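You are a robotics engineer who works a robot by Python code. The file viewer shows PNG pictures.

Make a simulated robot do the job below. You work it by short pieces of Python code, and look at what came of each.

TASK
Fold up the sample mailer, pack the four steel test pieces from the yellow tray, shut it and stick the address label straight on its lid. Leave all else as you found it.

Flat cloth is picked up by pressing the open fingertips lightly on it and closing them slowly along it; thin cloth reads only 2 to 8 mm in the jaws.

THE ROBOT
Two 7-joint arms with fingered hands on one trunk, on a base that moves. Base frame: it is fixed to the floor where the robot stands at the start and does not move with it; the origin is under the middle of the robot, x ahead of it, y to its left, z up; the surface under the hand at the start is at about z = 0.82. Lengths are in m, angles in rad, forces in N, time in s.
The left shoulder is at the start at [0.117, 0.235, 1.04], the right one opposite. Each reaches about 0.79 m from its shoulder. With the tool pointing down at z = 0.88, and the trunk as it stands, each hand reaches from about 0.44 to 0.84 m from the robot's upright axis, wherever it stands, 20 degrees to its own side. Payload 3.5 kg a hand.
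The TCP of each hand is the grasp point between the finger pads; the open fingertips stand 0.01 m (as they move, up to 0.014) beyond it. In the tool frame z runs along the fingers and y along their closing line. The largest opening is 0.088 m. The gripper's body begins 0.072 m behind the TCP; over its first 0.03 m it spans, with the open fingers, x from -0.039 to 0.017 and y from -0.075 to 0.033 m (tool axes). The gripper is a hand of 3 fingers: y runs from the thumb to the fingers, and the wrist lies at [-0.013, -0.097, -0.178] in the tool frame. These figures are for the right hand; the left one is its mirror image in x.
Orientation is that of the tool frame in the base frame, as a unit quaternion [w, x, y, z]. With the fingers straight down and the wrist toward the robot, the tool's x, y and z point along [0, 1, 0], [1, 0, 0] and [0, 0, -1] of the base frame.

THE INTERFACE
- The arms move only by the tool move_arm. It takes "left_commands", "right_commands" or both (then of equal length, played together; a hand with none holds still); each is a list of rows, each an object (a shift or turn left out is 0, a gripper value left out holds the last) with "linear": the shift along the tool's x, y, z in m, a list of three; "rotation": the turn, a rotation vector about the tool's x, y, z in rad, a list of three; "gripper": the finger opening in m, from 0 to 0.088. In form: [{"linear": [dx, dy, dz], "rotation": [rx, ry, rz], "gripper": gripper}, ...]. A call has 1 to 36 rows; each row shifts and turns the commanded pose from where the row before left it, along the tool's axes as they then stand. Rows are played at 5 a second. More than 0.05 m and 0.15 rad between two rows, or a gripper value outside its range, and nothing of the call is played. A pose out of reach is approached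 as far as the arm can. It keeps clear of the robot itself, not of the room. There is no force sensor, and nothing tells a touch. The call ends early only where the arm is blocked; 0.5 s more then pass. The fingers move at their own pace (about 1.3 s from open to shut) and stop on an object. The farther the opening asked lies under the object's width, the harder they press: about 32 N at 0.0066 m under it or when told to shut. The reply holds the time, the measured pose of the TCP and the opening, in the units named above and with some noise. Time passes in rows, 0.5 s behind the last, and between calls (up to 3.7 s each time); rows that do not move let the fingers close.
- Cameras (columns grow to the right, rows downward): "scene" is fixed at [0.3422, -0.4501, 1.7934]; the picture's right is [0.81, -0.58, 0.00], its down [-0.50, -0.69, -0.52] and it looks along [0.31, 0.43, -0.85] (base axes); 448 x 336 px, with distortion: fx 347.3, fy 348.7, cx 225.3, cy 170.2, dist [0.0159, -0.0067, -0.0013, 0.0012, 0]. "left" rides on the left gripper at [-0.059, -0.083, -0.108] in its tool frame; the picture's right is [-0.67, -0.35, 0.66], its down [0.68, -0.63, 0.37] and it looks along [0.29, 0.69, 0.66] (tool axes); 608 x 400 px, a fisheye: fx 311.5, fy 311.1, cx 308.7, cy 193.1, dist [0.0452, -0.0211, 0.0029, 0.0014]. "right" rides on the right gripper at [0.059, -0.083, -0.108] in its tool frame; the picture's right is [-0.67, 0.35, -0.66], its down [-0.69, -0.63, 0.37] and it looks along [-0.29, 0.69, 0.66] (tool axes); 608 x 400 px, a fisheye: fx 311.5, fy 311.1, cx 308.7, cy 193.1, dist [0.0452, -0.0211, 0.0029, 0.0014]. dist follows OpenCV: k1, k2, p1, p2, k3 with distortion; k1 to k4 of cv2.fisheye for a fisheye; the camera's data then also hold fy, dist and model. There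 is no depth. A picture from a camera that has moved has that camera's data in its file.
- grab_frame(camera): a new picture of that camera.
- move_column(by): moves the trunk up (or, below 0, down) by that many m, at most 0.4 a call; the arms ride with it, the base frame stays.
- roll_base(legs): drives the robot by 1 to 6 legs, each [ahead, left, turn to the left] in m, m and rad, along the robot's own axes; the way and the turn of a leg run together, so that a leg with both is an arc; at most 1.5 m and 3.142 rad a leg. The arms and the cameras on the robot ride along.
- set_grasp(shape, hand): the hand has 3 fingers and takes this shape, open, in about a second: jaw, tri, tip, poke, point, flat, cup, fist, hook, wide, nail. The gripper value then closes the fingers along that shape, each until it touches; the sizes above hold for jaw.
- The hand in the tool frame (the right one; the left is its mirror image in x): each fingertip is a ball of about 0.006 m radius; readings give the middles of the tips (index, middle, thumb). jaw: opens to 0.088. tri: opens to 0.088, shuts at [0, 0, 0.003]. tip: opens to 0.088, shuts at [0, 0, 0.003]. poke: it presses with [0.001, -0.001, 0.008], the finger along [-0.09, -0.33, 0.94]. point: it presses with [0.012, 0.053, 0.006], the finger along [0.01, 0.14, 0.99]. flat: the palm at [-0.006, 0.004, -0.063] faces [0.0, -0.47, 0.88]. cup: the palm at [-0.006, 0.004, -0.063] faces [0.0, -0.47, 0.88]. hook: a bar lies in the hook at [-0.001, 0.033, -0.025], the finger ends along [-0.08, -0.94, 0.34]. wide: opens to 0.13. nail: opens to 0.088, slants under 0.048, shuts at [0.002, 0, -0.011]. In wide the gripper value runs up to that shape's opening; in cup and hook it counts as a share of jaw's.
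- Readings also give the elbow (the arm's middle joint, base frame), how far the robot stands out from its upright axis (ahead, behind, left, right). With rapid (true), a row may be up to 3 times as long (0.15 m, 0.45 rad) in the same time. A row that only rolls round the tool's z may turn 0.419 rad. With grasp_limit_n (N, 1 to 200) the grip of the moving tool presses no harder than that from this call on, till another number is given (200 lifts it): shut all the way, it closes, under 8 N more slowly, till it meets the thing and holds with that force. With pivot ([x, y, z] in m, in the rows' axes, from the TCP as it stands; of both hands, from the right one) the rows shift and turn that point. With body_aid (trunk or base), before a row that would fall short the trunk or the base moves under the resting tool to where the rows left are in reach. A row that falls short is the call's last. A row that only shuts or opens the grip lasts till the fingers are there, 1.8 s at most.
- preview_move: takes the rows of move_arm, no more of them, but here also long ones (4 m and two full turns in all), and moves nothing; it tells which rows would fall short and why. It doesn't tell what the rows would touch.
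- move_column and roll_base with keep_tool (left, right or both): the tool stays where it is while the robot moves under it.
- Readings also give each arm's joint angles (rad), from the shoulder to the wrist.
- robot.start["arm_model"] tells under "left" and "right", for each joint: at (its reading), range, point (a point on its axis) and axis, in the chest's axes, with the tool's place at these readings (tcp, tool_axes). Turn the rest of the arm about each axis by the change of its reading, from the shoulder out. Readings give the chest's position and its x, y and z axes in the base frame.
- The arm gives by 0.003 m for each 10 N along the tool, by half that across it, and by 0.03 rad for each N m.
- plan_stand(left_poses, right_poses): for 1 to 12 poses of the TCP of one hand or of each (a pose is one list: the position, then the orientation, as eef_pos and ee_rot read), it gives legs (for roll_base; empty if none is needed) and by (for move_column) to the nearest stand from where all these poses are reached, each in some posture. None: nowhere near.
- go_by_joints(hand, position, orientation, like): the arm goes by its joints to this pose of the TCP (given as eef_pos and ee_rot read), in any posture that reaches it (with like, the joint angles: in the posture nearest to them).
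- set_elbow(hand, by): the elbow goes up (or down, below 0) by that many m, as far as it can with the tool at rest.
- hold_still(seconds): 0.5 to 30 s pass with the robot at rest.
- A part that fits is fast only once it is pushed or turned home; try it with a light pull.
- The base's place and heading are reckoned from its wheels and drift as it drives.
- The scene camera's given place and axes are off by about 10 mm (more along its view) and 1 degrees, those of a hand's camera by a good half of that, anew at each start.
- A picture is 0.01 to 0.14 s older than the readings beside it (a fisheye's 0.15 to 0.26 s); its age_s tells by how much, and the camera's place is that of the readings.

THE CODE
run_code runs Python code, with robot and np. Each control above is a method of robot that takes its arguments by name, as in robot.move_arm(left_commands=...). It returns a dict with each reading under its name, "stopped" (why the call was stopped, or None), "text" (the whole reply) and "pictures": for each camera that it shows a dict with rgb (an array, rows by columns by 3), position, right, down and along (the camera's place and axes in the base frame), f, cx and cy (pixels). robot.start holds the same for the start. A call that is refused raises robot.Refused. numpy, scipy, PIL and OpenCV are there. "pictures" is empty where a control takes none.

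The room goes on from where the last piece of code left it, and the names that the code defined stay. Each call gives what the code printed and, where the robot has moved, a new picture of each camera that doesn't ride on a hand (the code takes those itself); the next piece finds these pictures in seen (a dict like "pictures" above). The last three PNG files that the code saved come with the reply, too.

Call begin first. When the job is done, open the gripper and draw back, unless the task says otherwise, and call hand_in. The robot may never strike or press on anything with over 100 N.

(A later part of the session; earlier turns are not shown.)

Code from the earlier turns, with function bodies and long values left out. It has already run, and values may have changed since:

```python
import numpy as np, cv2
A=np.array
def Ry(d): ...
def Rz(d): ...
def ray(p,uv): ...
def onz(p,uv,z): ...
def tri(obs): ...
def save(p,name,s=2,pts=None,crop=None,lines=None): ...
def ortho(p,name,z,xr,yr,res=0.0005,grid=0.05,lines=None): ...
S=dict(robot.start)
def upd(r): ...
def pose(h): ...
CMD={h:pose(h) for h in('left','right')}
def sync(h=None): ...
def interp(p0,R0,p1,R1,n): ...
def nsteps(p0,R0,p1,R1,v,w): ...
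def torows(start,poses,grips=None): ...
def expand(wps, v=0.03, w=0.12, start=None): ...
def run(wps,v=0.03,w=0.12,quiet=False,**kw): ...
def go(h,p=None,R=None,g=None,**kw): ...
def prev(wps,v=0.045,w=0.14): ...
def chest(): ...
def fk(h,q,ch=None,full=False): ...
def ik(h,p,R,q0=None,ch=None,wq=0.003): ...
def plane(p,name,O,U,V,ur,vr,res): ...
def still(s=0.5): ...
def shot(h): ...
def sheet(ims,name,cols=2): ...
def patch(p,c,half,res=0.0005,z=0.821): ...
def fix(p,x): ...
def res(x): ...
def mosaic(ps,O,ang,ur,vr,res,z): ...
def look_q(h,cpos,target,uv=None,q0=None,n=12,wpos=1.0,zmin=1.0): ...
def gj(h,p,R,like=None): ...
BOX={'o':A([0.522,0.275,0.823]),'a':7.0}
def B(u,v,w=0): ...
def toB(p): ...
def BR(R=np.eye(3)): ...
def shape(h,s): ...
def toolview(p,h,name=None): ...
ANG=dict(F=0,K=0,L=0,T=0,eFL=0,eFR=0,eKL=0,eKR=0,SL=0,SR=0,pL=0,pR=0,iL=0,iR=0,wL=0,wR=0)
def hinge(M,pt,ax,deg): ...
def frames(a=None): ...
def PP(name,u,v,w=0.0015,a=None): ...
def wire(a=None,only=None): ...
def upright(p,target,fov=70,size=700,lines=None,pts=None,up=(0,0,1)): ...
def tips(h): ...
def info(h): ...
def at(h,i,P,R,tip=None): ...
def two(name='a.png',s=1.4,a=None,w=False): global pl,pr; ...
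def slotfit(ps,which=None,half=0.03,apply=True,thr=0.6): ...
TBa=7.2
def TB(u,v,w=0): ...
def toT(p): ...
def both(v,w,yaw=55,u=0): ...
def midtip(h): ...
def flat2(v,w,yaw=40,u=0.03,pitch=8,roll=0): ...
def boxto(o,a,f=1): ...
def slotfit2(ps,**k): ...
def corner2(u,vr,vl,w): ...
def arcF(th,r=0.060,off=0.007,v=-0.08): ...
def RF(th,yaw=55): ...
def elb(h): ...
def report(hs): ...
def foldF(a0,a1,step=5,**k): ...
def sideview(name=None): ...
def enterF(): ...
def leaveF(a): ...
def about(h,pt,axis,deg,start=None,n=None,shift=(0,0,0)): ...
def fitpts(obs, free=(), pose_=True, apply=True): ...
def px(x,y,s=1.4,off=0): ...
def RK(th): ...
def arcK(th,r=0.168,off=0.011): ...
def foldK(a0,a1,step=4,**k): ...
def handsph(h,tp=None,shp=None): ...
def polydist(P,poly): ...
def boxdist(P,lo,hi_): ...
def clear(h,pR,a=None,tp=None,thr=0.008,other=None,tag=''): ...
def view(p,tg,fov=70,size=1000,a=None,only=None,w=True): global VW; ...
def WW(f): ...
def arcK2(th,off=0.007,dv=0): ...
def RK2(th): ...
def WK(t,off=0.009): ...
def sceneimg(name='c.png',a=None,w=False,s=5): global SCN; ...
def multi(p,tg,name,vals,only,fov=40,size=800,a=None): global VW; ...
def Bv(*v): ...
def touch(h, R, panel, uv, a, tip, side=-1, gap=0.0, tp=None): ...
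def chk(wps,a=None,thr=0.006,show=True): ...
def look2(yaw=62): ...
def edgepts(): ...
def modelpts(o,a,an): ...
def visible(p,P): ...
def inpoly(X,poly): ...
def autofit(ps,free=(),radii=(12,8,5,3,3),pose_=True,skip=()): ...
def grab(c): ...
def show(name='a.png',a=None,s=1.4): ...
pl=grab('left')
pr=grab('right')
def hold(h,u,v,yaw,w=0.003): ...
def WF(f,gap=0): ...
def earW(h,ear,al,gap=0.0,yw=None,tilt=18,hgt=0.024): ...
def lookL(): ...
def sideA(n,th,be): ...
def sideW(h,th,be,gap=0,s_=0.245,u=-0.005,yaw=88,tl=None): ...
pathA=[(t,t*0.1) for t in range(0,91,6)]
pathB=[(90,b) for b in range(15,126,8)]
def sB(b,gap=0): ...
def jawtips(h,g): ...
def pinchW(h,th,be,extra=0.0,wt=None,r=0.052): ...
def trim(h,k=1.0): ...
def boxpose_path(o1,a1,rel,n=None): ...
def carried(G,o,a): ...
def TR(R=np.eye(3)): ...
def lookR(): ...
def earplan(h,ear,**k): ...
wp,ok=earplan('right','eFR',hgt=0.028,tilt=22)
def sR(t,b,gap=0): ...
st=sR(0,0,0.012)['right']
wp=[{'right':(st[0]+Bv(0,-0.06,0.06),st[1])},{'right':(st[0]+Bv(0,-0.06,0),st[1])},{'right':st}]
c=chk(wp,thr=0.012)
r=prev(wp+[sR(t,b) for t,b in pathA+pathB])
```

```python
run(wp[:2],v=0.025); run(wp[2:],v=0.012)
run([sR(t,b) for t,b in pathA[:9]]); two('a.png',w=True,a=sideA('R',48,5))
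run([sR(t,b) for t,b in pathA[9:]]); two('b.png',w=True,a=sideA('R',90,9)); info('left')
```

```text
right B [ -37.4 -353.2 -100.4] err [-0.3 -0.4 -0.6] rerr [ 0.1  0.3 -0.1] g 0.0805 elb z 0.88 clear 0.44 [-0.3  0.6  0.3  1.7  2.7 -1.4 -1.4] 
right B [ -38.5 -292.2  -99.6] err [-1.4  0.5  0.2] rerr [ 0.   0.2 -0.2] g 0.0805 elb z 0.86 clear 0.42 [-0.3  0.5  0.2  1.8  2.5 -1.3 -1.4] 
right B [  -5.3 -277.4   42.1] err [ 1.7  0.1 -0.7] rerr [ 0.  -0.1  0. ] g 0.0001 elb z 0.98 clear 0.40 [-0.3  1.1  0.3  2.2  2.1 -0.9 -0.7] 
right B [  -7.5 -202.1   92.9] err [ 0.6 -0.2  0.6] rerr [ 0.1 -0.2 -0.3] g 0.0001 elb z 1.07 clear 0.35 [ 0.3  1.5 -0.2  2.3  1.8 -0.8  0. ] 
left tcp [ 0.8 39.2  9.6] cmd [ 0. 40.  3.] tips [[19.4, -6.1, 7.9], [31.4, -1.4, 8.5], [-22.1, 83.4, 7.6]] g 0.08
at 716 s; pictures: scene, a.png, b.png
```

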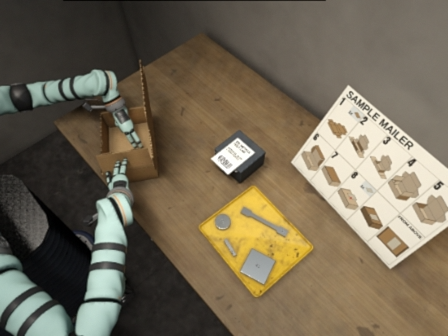

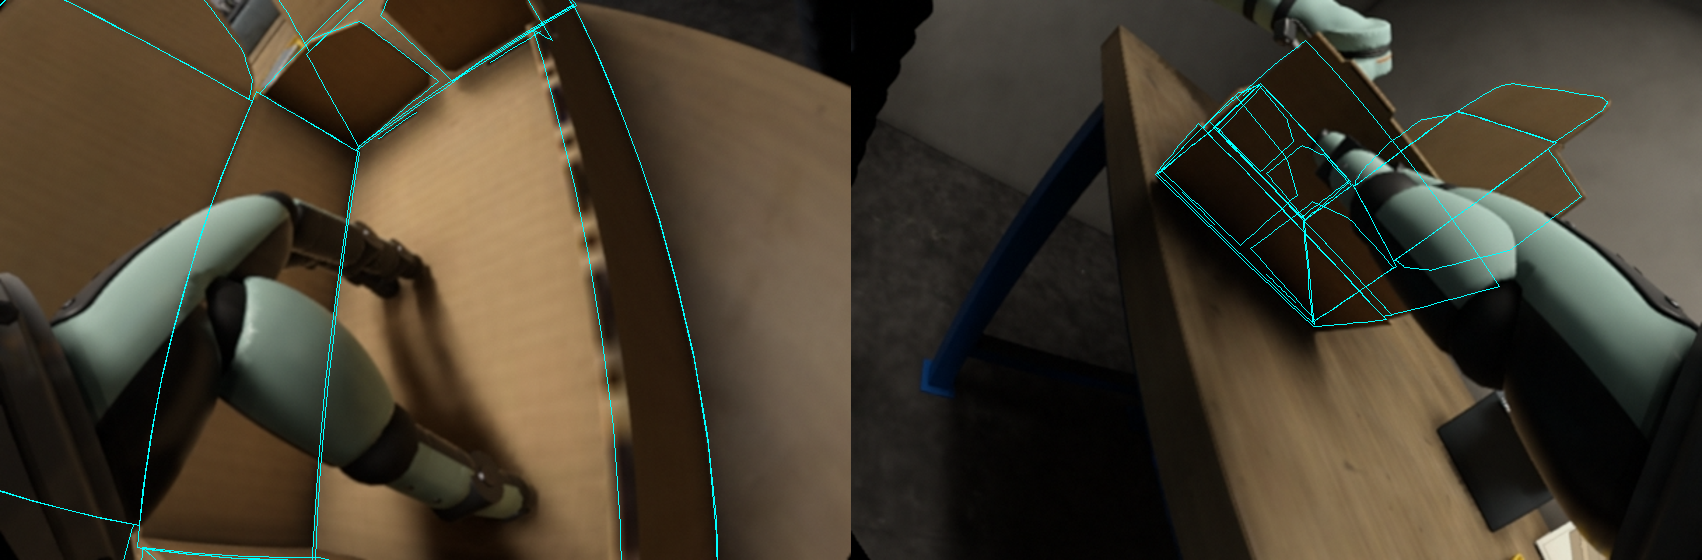

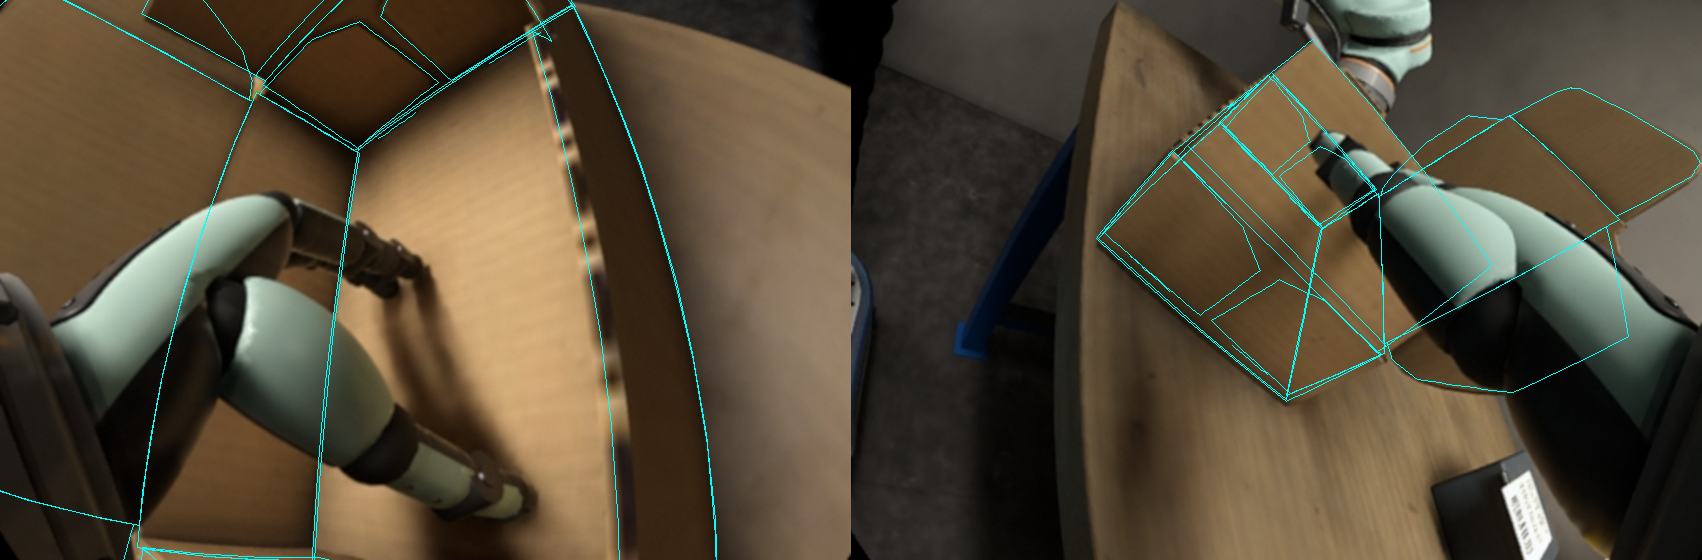

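```python
run([sR(90,b) for b in range(14,96,5)]); two('a.png',w=True,a=sideA('R',90,94)); info('left')
def sB(b,gap=0): return sideW('right',90,b,gap=gap,s_=0.25,tl=np.interp(b,[95,140],[-8,-26]))
clear('right',sB(135)['right'],sideA('R',90,135),other=CMD['left'])
r=prev([sB(b) for b in range(100,141,5)])
```

```text
right B [  -7.7 -155.8   77.8] err [ 0.6 -0.   0.7] rerr [ 0.4  0.1 -0.2] g 0.0001 elb z 1.05 clear 0.27 [ 1.   1.3 -0.7  2.2  1.8 -1.4  0.5] 
left tcp [ 0.7 39.4  9.5] cmd [ 0. 40.  3.] tips [[19.3, -5.9, 7.7], [31.3, -1.2, 8.3], [-22.2, 83.6, 7.6]] g 0.08
 {'thbtip-pR': 4, 'idxtip-iR': 0, 'midtip-iR': 6, 'thbtip-iR': 4}
9 rows: every row is in reach
right fingertips at the last pose, as now bent (base frame): [[0.416, 0.203, 0.872], [0.435, 0.201, 0.865], [0.384, 0.194, 0.904]]
at 725 s; pictures: scene, a.png
```

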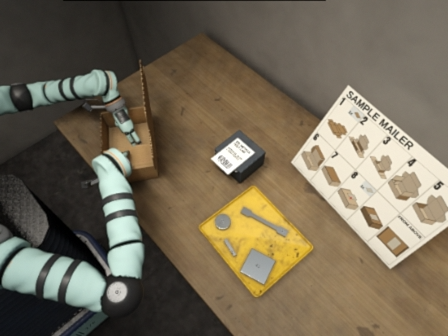

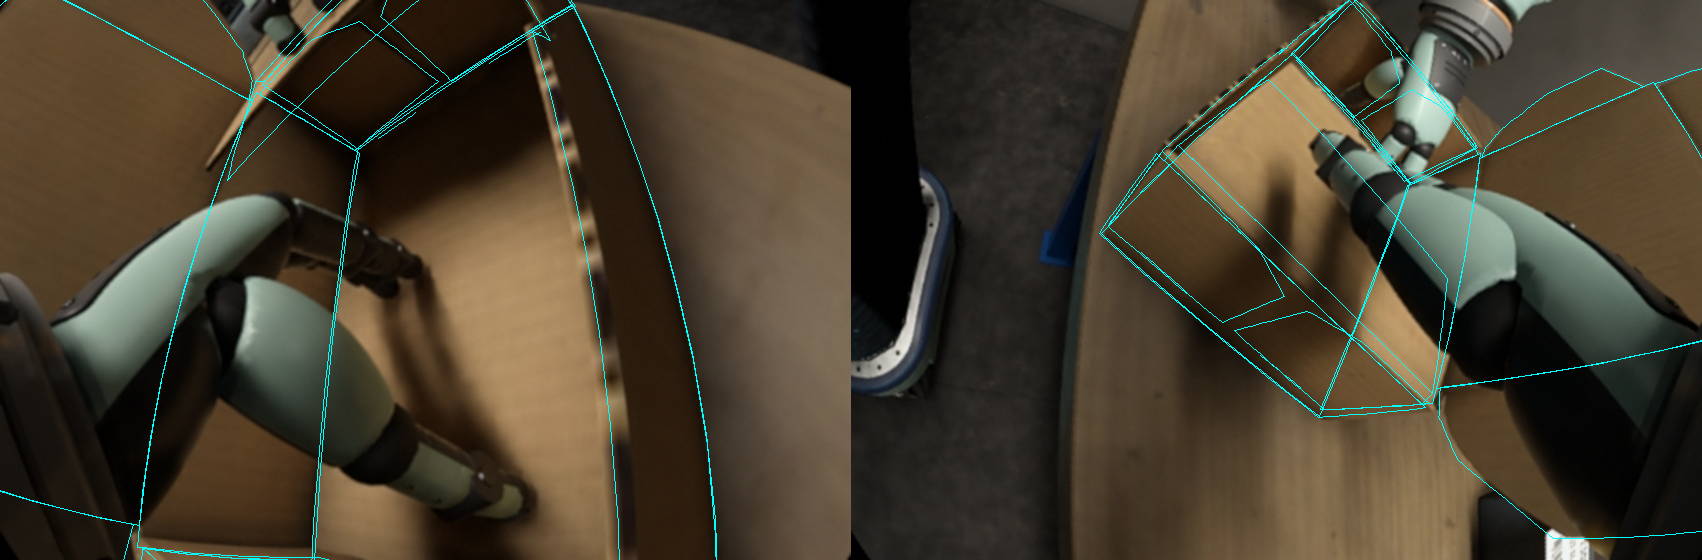

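```python
run([sB(b) for b in range(100,141,5)]); two('b.png',w=True,a=sideA('R',90,135))
run([sB(b) for b in range(133,60,-10)],quiet=True)
go('right',CMD['right'][0]+Bv(0,-0.02,0.04),quiet=True); run([{'right':(B(0.0,-0.22,0.15),BR(Rz(80)@Ry(-3)))}])
shape('right','jaw'); go('right',g=0.088,quiet=True)
ANG.update(SR=68,pR=70,iR=14); two(); autofit([pl,pr],['K','L','SR','iR','F'],radii=(10,6,4,3),skip=('eFL','eKL')); show('a.png')
```

```text
right B [  -7.5 -158.9   67.8] err [0.4 1.5 1.2] rerr [ 0.5 -0.1  0. ] g 0.0001 elb z 1.07 clear 0.27 [ 1.3  1.2 -0.9  2.1  2.  -1.8  0.8] 
right B [   1.  -221.3  150. ] err [ 1.  -1.3  0. ] rerr [-0.2 -0.2 -0.1] g 0.0001 elb z 1.16 clear 0.42 [ 0.6  1.8 -0.3  2.4  2.  -0.9  0.3] 
right jaw [[0.0053, 0.0504, 0.0025], [-0.009, 0.0513, 0.0028], [0.0088, -0.0424, 0.0036]] 0.0823
n [292, 507] med res 0.53 table [-0.0639 -0.0007] -31.5 {'K': 85.8, 'L': 1.4, 'SR': 69.8, 'iR': 17.4, 'F': 90.1}
at 739 s; pictures: scene, b.png, a.png
```

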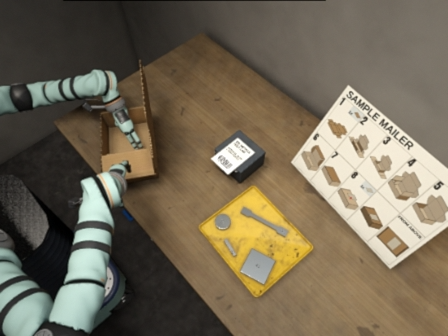

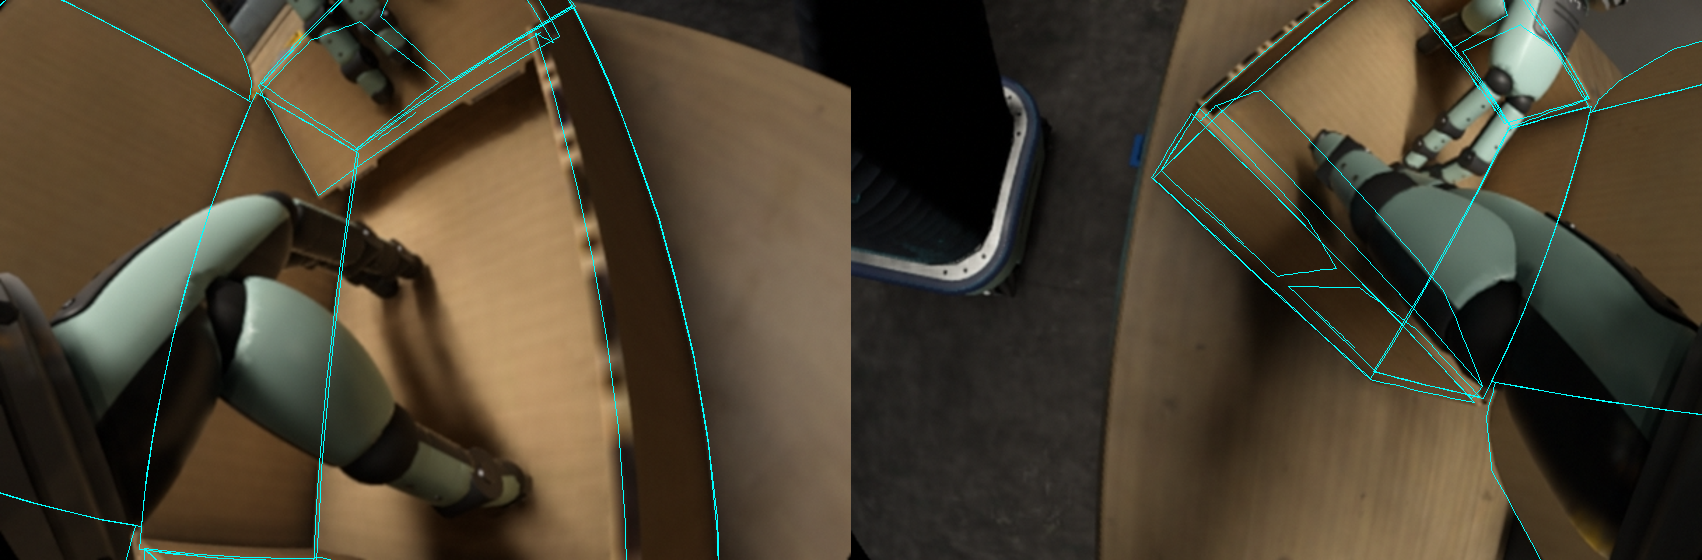

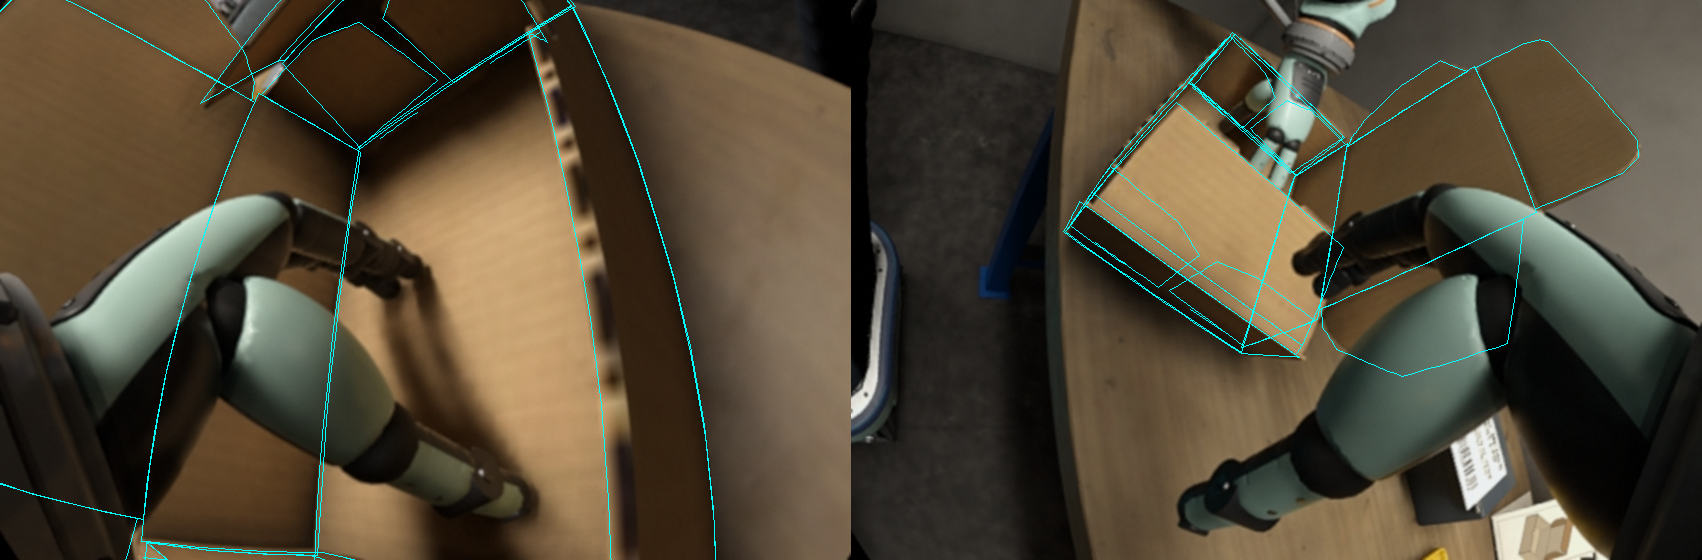

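```python
x=pinchW('right',69,86,extra=0.018)['right']
wp=[{'right':(x[0]-0.06*x[1][:,2],x[1],0.085)},{'right':x}]
up=[pinchW('right',t,88,extra=0.006 if t==72 else 0) for t in (72,78,84,90)]
up=[up[0]]+[{'right':w['right'][:2]} for w in up[1:]]
dn=[pinchW('right',90,b) for b in (100,114,124,134,144,152,160)]
c=chk(wp); r=prev(wp+up+dn+[pinchW('right',90,180)])
if 'every row' in r['text'] and c>0.003:
    run(wp[:1]); run(wp[1:],v=0.012,grasp_limit_n=25); run(up,v=0.006,w=0.05); info('right'); two('a.png',w=True,a=sideA('R',90,90))
    run(dn,v=0.004,w=0.04); info('right'); two('b.png',w=True,a=sideA('R',90,160))
```

```text
chk {}
21 rows: every row is in reach
right fingertips at the last pose, as now bent (base frame): [[0.427, 0.207, 0.845], [0.441, 0.203, 0.843], [0.391, 0.115, 0.851]]
right B [  -0.3 -173.   111.4] err [-0.3 -0.4  0.5] rerr [ 0.1 -0.2  0.2] g 0.0817 elb z 0.87 clear 0.32 [ 0.   0.8  0.1  2.2  2.3 -0.8 -0.8] 
right B [   1.2 -122.7   76.9] err [1.2 0.6 0.3] rerr [ 0.1 -0.   0.1] g 0.0838 elb z 0.85 clear 0.29 [ 0.1  0.7 -0.   2.1  2.1 -0.8 -0.9] 
right B [  0.1 -96.9  72.2] err [ 0.1 -1.1 -0.1] rerr [-0.  -0.1 -0.3] g 0.0689 elb z 0.93 clear 0.24 [ 0.4  1.  -0.3  2.2  1.6 -0.8 -0.1] 
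right tcp [  0.1 -96.9  72.2] cmd [ -0.  -95.8  72.3] tips [[-4.7, -62.9, 89.9], [9.5, -62.4, 91.5], [0.6, -127.6, 48.7]] g 0.0689
right B [   0.7 -107.5   34.1] err [ 0.7 -0.5  0.9] rerr [-0.1  0.1 -0.3] g 0.027 elb z 0.98 clear 0.21 [ 0.8  1.1 -0.6  2.1  1.6 -1.3  0.4] 
right tcp [   0.7 -107.5   34.1] cmd [   0.  -107.    33.2] tips [[-4.5, -89.6, 31.3], [9.5, -88.7, 32.3], [0.8, -121.7, 32.9]] g 0.027
at 755 s; pictures: scene, a.png, b.png
```

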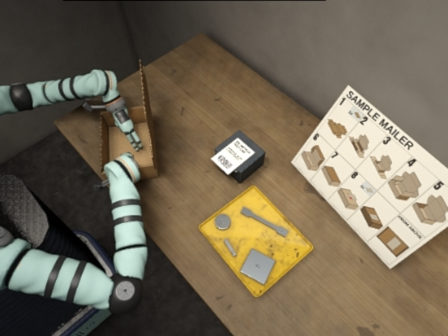

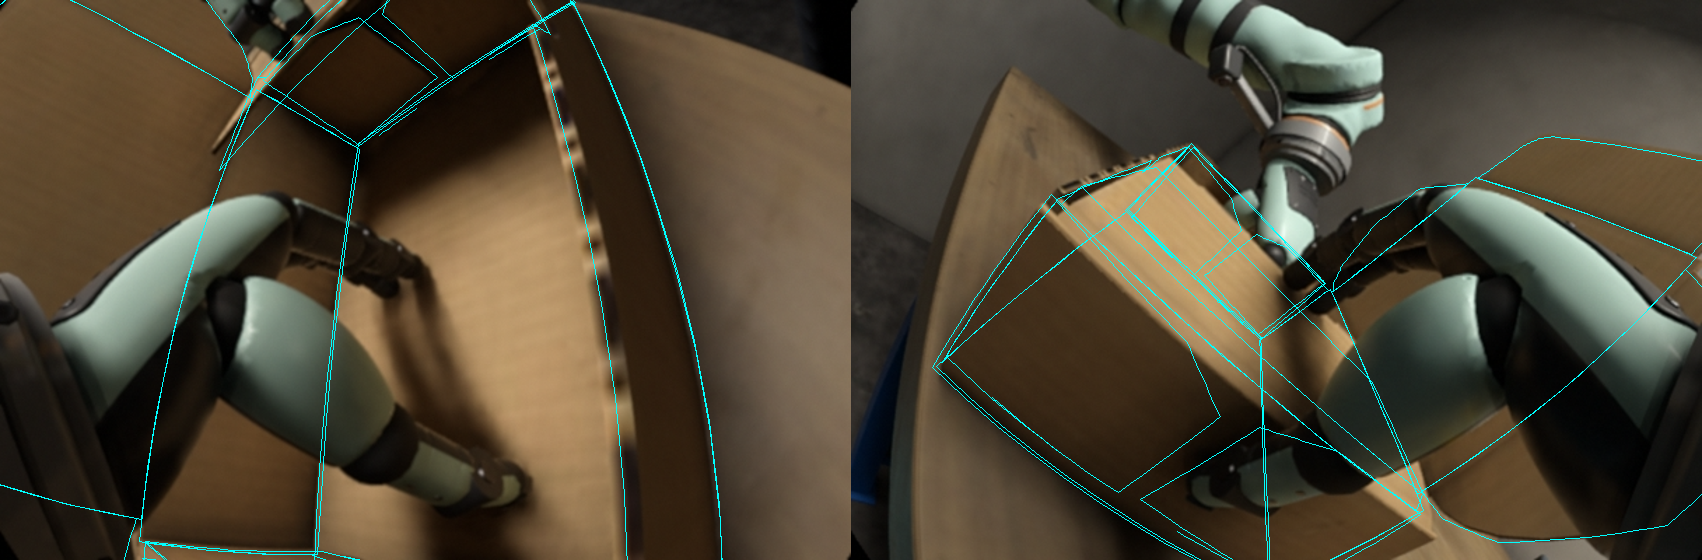

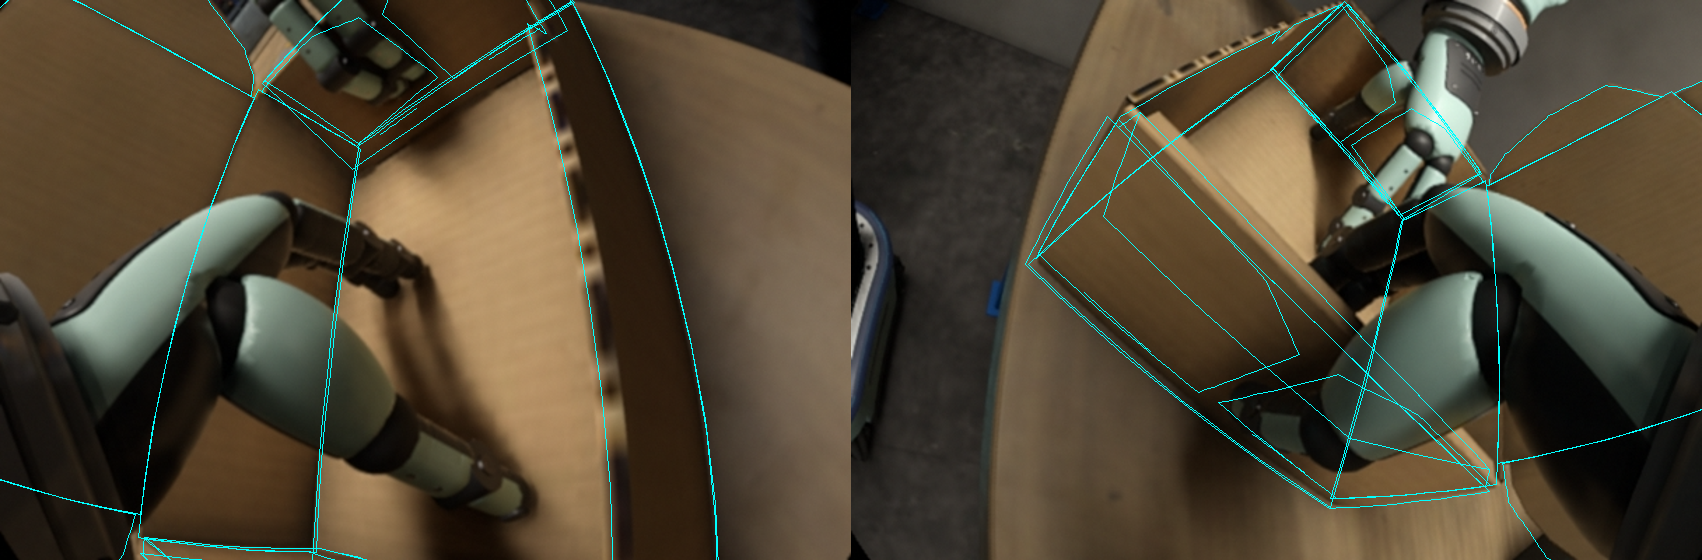

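```python
R=BR(Rz(90)); ims=[]
run([{'right':(B(0,-0.108,0.034),R,0.02)},{'right':(B(0,-0.111,0.0355),R,0.013)},{'right':(B(0,-0.113,0.037),R,0.003)}],v=0.002,w=0.04,quiet=True); still(0.8); info('right'); two('b.png'); ims.append(view(pl,(0,-0.11,0.02),50,800,w=False))
sheet(ims,'a.png',1)
```

```text
right tcp [   0.7 -112.1   35. ] cmd [   0. -113.   37.] tips [[-1.0, -96.8, 32.5], [10.7, -94.9, 32.0], [0.8, -124.8, 32.6]] g 0.0183
at 759 s; pictures: scene, b.png, a.png
```

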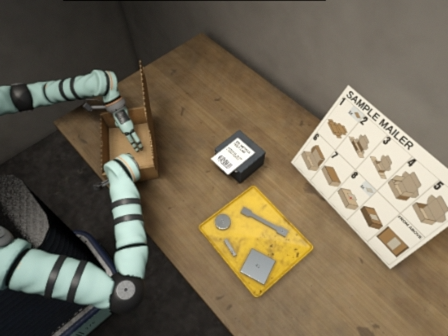

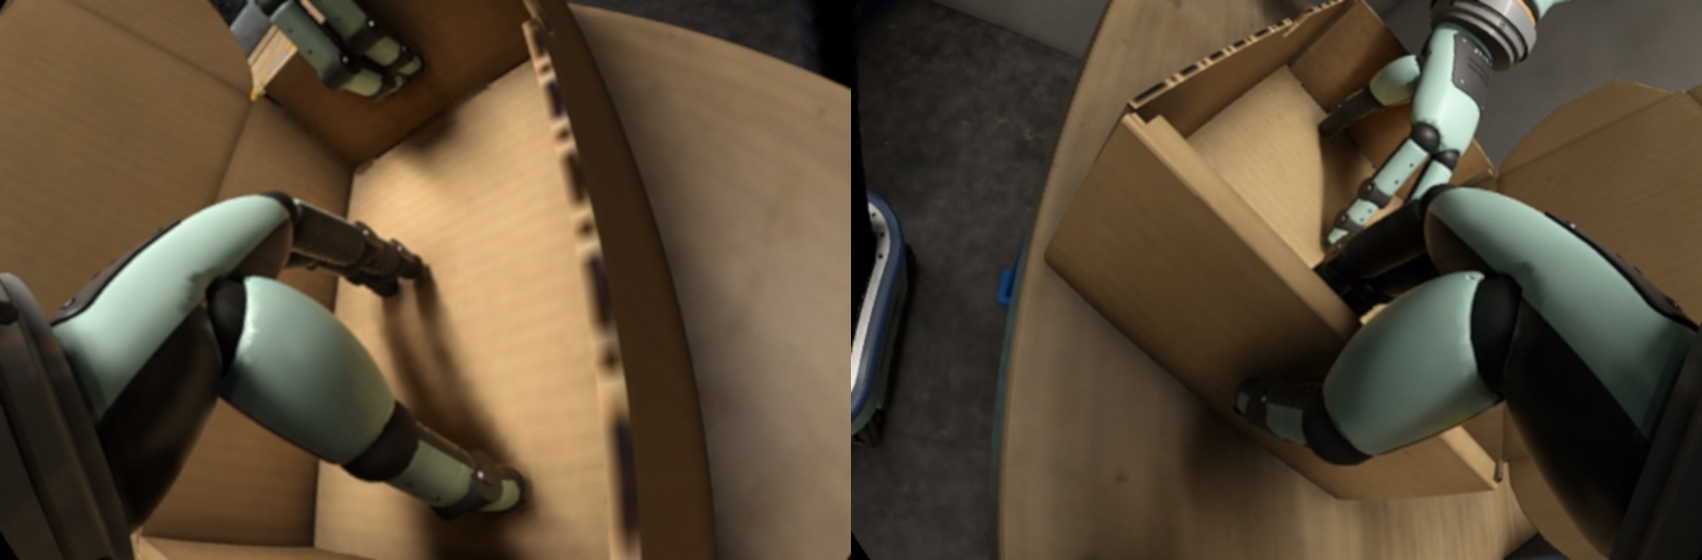

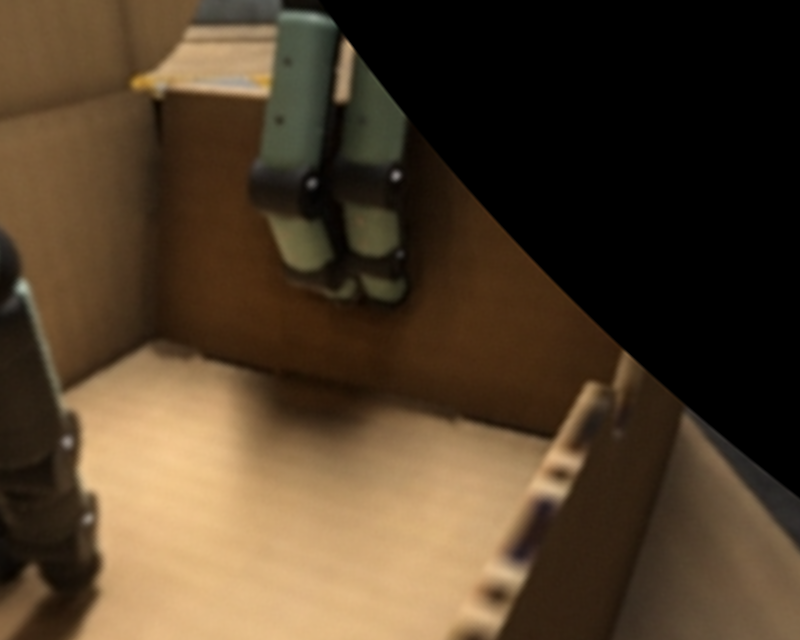

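```python
import inspect
print(toB(CMD['right'][0]), toB(pose('right')[0]))
for w,v in((0.0395,-0.114),(0.042,-0.1145)):
    go('right',B(0,v,w),BR(Rz(90)),g=0.003,v=0.002,quiet=True,grasp_limit_n=25)
    still(0.8)
    print(toB(pose('right')[0]),S['right_gripper_width'])
    if S['right_gripper_width']<0.011: break
two('a.png')
```

```text
[ 0.    -0.113  0.037] [ 0.0007 -0.1134  0.0356]
[ 0.002  -0.1141  0.0372] 0.0071
at 764 s; pictures: scene, a.png
```

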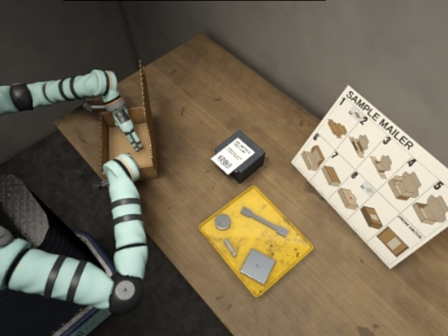

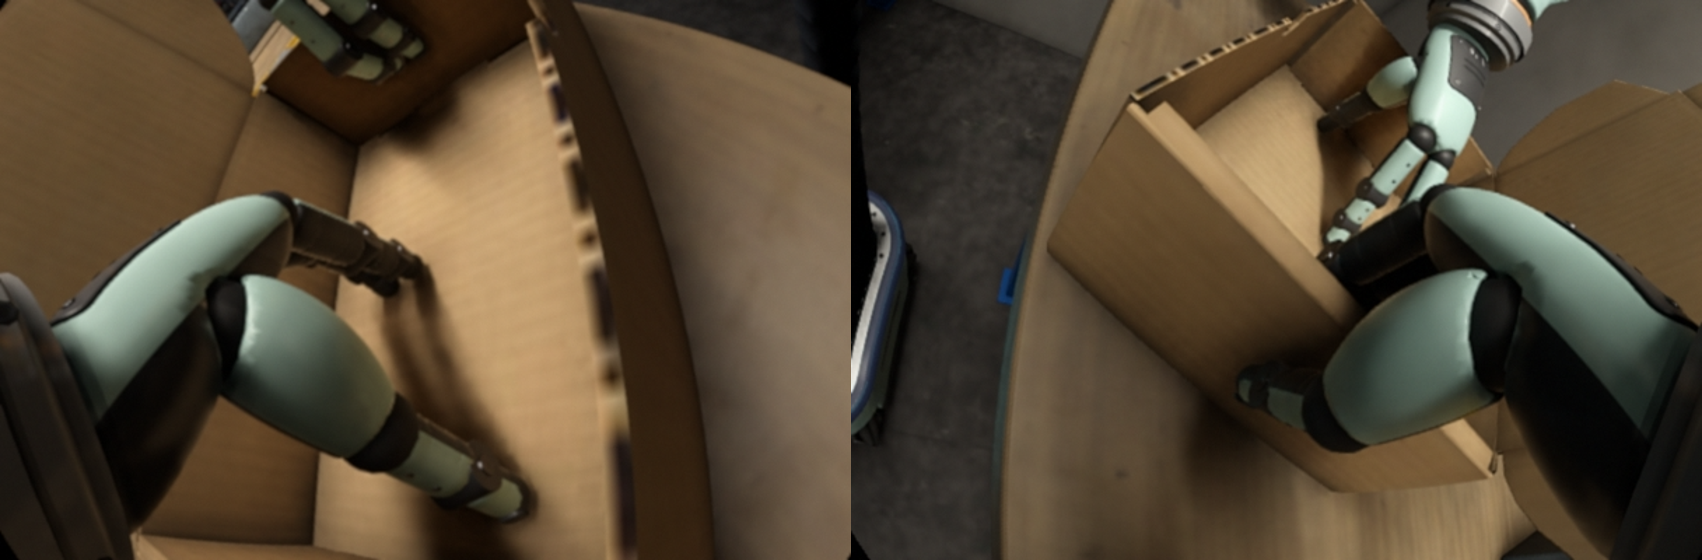

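```python
go('right',B(0,-0.114,0.031),BR(Rz(90)),v=0.003)
still(0.5); print(toB(pose('right')[0]),S['right_gripper_width'])
go('right',B(0,-0.114,0.033),BR(Rz(90)),v=0.003)
go('right',g=0.05)
still(0.6)
ANG.update(sideA('R',90,180))
two('a.png')
```

```text
right B [  -0.9 -114.3   35.4] err [-0.9 -0.3  4.4] rerr [ 0.2 -0.2 -0.2] g 0.0086 elb z 0.99 clear 0.22 [ 0.8  1.1 -0.6  2.1  1.6 -1.3  0.4] 
[ 0.0015 -0.1142  0.0343] 0.0084
right B [   1.3 -114.2   34.3] err [ 1.3 -0.2  1.3] rerr [ 0.1 -0.  -0.2] g 0.0082 elb z 0.99 clear 0.22 [ 0.8  1.1 -0.6  2.1  1.6 -1.3  0.4] 
right B [   0.3 -113.5   33.5] err [0.3 0.5 0.5] rerr [ 0.1 -0.  -0.3] g 0.0511 elb z 0.99 clear 0.21 [ 0.8  1.1 -0.6  2.1  1.6 -1.3  0.4]
at 770 s; pictures: scene, a.png
```

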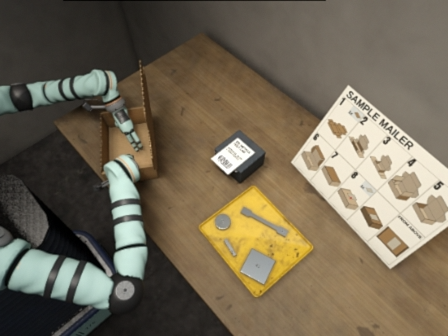

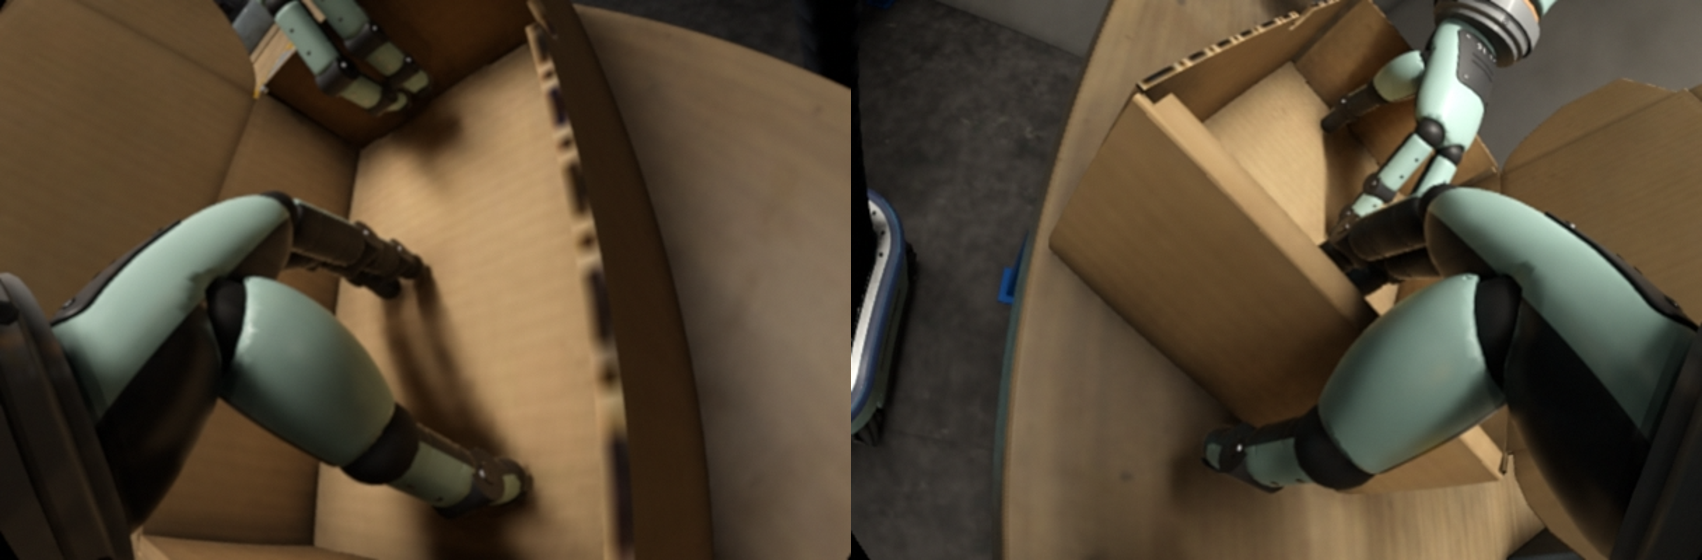

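```python
run([{'right':(B(0,-0.114,0.13),None),'left':(B(0,0.04,0.12),None)}],v=0.025)
print(prev([{'right':(B(-0.04,-0.19,0.17),BR(Rz(70))),'left':(B(-0.03,0.09,0.16),BR(Rz(-62)))}])['text'][:100])
```

```text
left B [ -2.   38.6 120.3] err [-2.  -1.4  0.3] rerr [ 0.   0.  -0.2] g 0.0809 elb z 1.01 clear 0.19 [ 1.4  0.5 -0.6  1.4  2.  -1.8 -0. ] 
right B [   0.8 -115.6  130. ] err [ 0.8 -1.6  0. ] rerr [ 0.   0.2 -0.3] g 0.0511 elb z 1.05 clear 0.26 [ 1.1  1.2 -0.6  2.2  1.9 -1.4  0.5] 
3 rows: every row is in reach
left fingertips at the last pose, as now bent (base frame): [[0.465, 0.313, 0.979], [0.479, 0.312, 0.979], [0.464, 0.411, 0.981]]
right fingertips at the last pose, as now bent (base frame): [[0.363, 0.135, 0.988], [0.372, 0.124, 0.988], [0.323, 0.087, 0.989]]
every row is in reach
left fingertips at the last pose, as now bent (base frame): [[0.465, 0.313, 0.
at 773 s; pictures: scene
```

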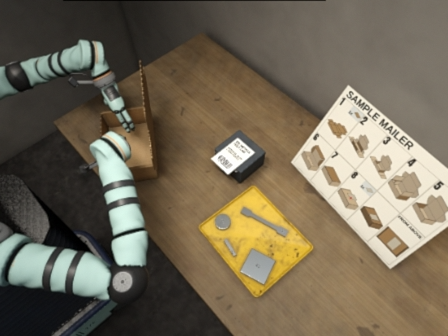

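```python
run([{'right':(B(-0.02,-0.13,0.14),BR(Rz(80))),'left':(B(-0.02,0.09,0.14),BR(Rz(-70)))}],v=0.025)
still(0.5); two('a.png')
autofit([pl,pr],('F','K','L','T','wL','wR'),skip=('eFL','eKL','eFR','eKR'))
show('b.png')
sheet([save(upright(pl,B(0,-0.11,0.01),fov=55,size=800),None,s=1),save(upright(pr,B(0,0.11,0.01),fov=55,size=800),None,s=1)],'c.png')
```

```text
left B [-22.7  90.1 137.9] err [-2.7  0.1 -2.1] rerr [-0.2  0.   0.2] g 0.0809 elb z 1.03 clear 0.22 [ 1.4  0.6 -0.6  1.4  2.3 -1.9 -0.2] 
right B [ -19.7 -131.4  140.1] err [ 0.3 -1.4  0.1] rerr [0.3 0.  0.1] g 0.0511 elb z 1.07 clear 0.28 [ 1.1  1.3 -0.6  2.3  1.8 -1.4  0.8] 
n [483, 375] med res 0.49 table [-0.0639  0.0012] -32.0 {'F': 88.7, 'K': 86.6, 'L': -0.0, 'T': -0.7, 'wL': -1.3, 'wR': -0.3}
at 778 s; pictures: scene, a.png, b.png, c.png
```

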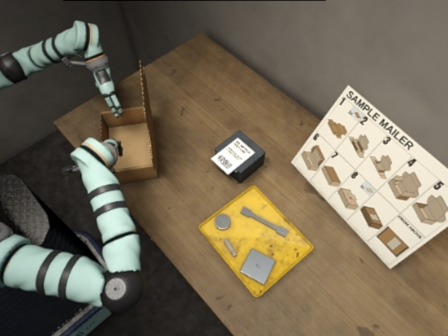

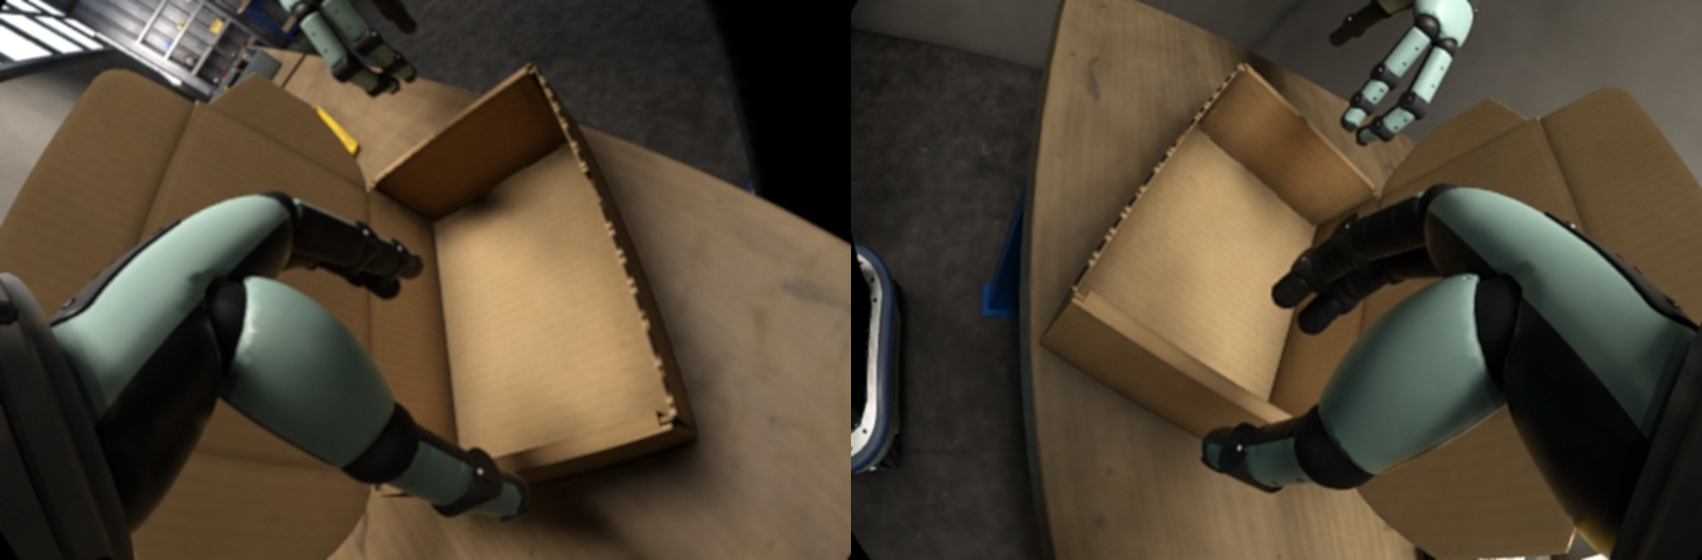

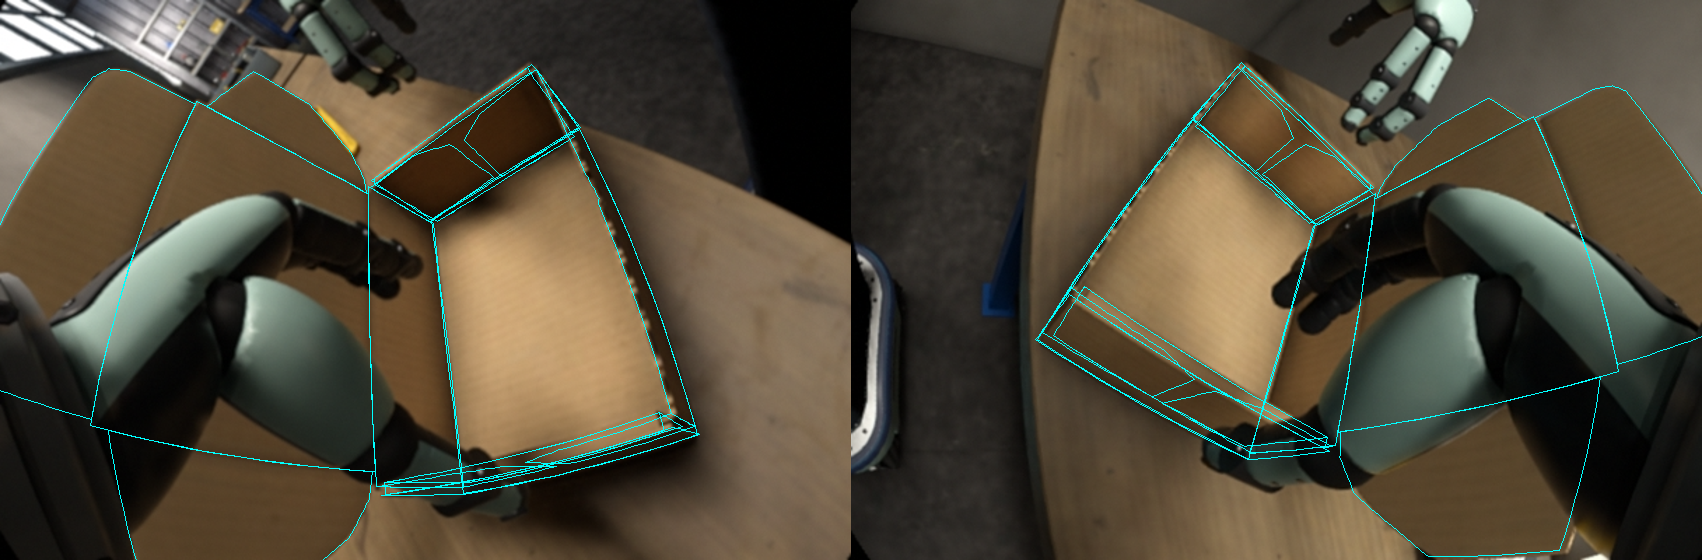

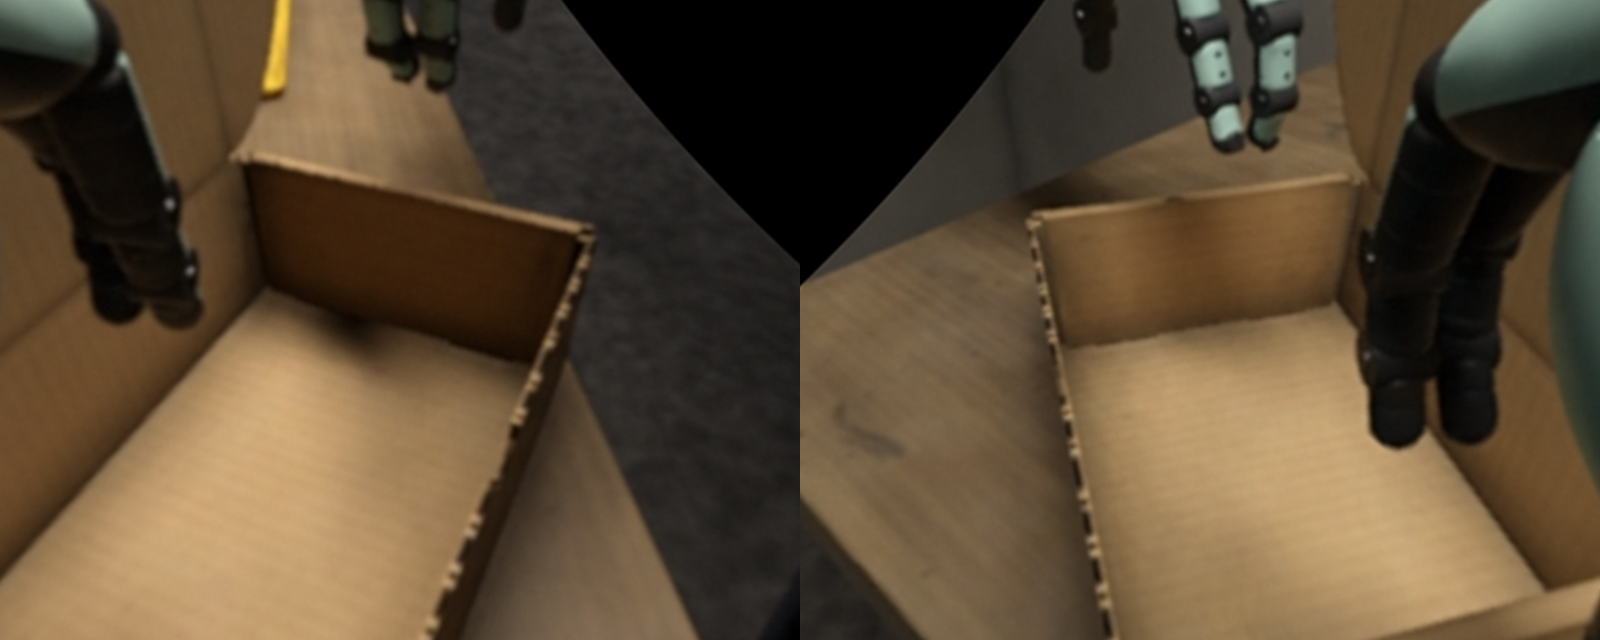

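```python
wps=[{'left':(TB(-0.16,0.24,0.22),TR(Rz(-62)))},{'right':(B(0,-0.115,0.11),BR(Rz(90)),0.04)},{'right':(B(0,-0.115,0.05),BR(Rz(90)))}]
chk(wps)
r=prev(wps)
if 'every row' in r['text']:
    run(wps[:2]); run(wps[2:],v=0.02)
    go('right',g=0.003,grasp_limit_n=20); still(0.5); info('right')
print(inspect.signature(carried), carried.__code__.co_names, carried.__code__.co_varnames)
```

```text
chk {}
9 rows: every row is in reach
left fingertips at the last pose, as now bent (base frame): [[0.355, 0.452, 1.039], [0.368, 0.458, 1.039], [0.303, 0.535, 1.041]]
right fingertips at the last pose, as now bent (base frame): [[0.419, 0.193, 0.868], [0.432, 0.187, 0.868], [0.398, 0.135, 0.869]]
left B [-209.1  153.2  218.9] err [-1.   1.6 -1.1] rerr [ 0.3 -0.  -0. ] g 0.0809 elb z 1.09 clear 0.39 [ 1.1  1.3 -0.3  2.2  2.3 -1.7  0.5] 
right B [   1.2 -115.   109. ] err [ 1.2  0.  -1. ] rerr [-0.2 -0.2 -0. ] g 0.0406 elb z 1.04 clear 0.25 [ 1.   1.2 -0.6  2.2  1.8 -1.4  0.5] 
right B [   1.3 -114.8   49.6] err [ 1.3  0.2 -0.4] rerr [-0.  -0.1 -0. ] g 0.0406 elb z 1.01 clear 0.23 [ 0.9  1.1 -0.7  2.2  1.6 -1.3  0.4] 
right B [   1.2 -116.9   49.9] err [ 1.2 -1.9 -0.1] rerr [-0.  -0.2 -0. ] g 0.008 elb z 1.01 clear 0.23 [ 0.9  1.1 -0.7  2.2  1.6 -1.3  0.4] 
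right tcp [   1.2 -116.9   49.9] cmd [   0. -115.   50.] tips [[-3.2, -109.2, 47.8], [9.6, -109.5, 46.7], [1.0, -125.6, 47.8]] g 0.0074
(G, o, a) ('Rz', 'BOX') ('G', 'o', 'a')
at 788 s; pictures: scene
```

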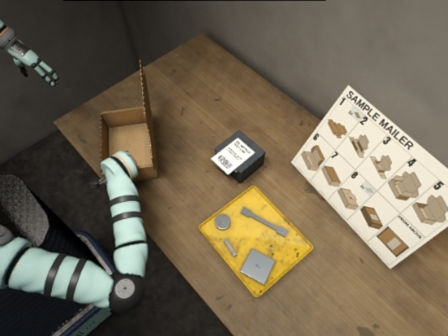

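```python
G=(CMD['right'][0]+A([0,0,0.002]),CMD['right'][1])
t=carried(G,BOX['o'],BOX['a']); assert np.allclose(t[0],G[0]) and np.allclose(t[1],G[1])
o1=TB(-0.04,-0.01,0); a1=TBa
o0,a0=BOX['o'].copy(),BOX['a']
wps=[{'right':G}]+[{'right':carried(G,o0+(o1-o0)*f,a0+(a1-a0)*f)} for f in np.linspace(0,1,7)[1:]]
r=prev(wps)
if 'every row' in r['text']:
    ok=run(wps,v=0.012,w=0.06)
    BOX['o']=o1; BOX['a']=a1
    go('right',CMD['right'][0]-A([0,0,0.002]),None)
    go('right',g=0.045); go('right',CMD['right'][0]+A([0,0,0.08]),None)
    still(0.5); two('a.png')
    autofit([pl,pr],('F','K','L','T','wL','wR'),skip=('eFL','eKL','eFR','eKR')); show('b.png')
```

```text
7 rows: every row is in reach
right fingertips at the last pose, as now bent (base frame): [[0.494, 0.152, 0.872], [0.505, 0.154, 0.871], [0.5, 0.136, 0.872]]
right B [ 87.3 -93.9  53.2] err [0.2 0.4 1.2] rerr [-0.   0.1 -0.1] g 0.0066 elb z 1.01 clear 0.20 [ 1.1  0.9 -0.7  1.5  2.2 -1.6 -0.4] 
right B [   1.3 -115.2   51. ] err [ 1.3 -0.2  1. ] rerr [-0.1 -0.  -0.2] g 0.0054 elb z 1.00 clear 0.20 [ 1.1  0.9 -0.7  1.5  2.2 -1.6 -0.4] 
right B [   1.4 -115.2   50.5] err [ 1.4 -0.2  0.5] rerr [-0.1 -0.  -0.2] g 0.0426 elb z 1.00 clear 0.20 [ 1.1  0.9 -0.7  1.5  2.2 -1.6 -0.4] 
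right B [   0.8 -115.1  129.5] err [ 0.8 -0.1 -0.5] rerr [-0.1 -0.  -0.2] g 0.0432 elb z 1.05 clear 0.24 [ 1.2  1.  -0.7  1.5  2.4 -1.7 -0.3] 
n [542, 339] med res 0.52 table [-0.0477 -0.0103] 4.8 {'F': 88.8, 'K': 88.8, 'L': -4.0, 'T': 3.1, 'wL': -26.8, 'wR': -1.5}
at 800 s; pictures: scene, a.png, b.png
```

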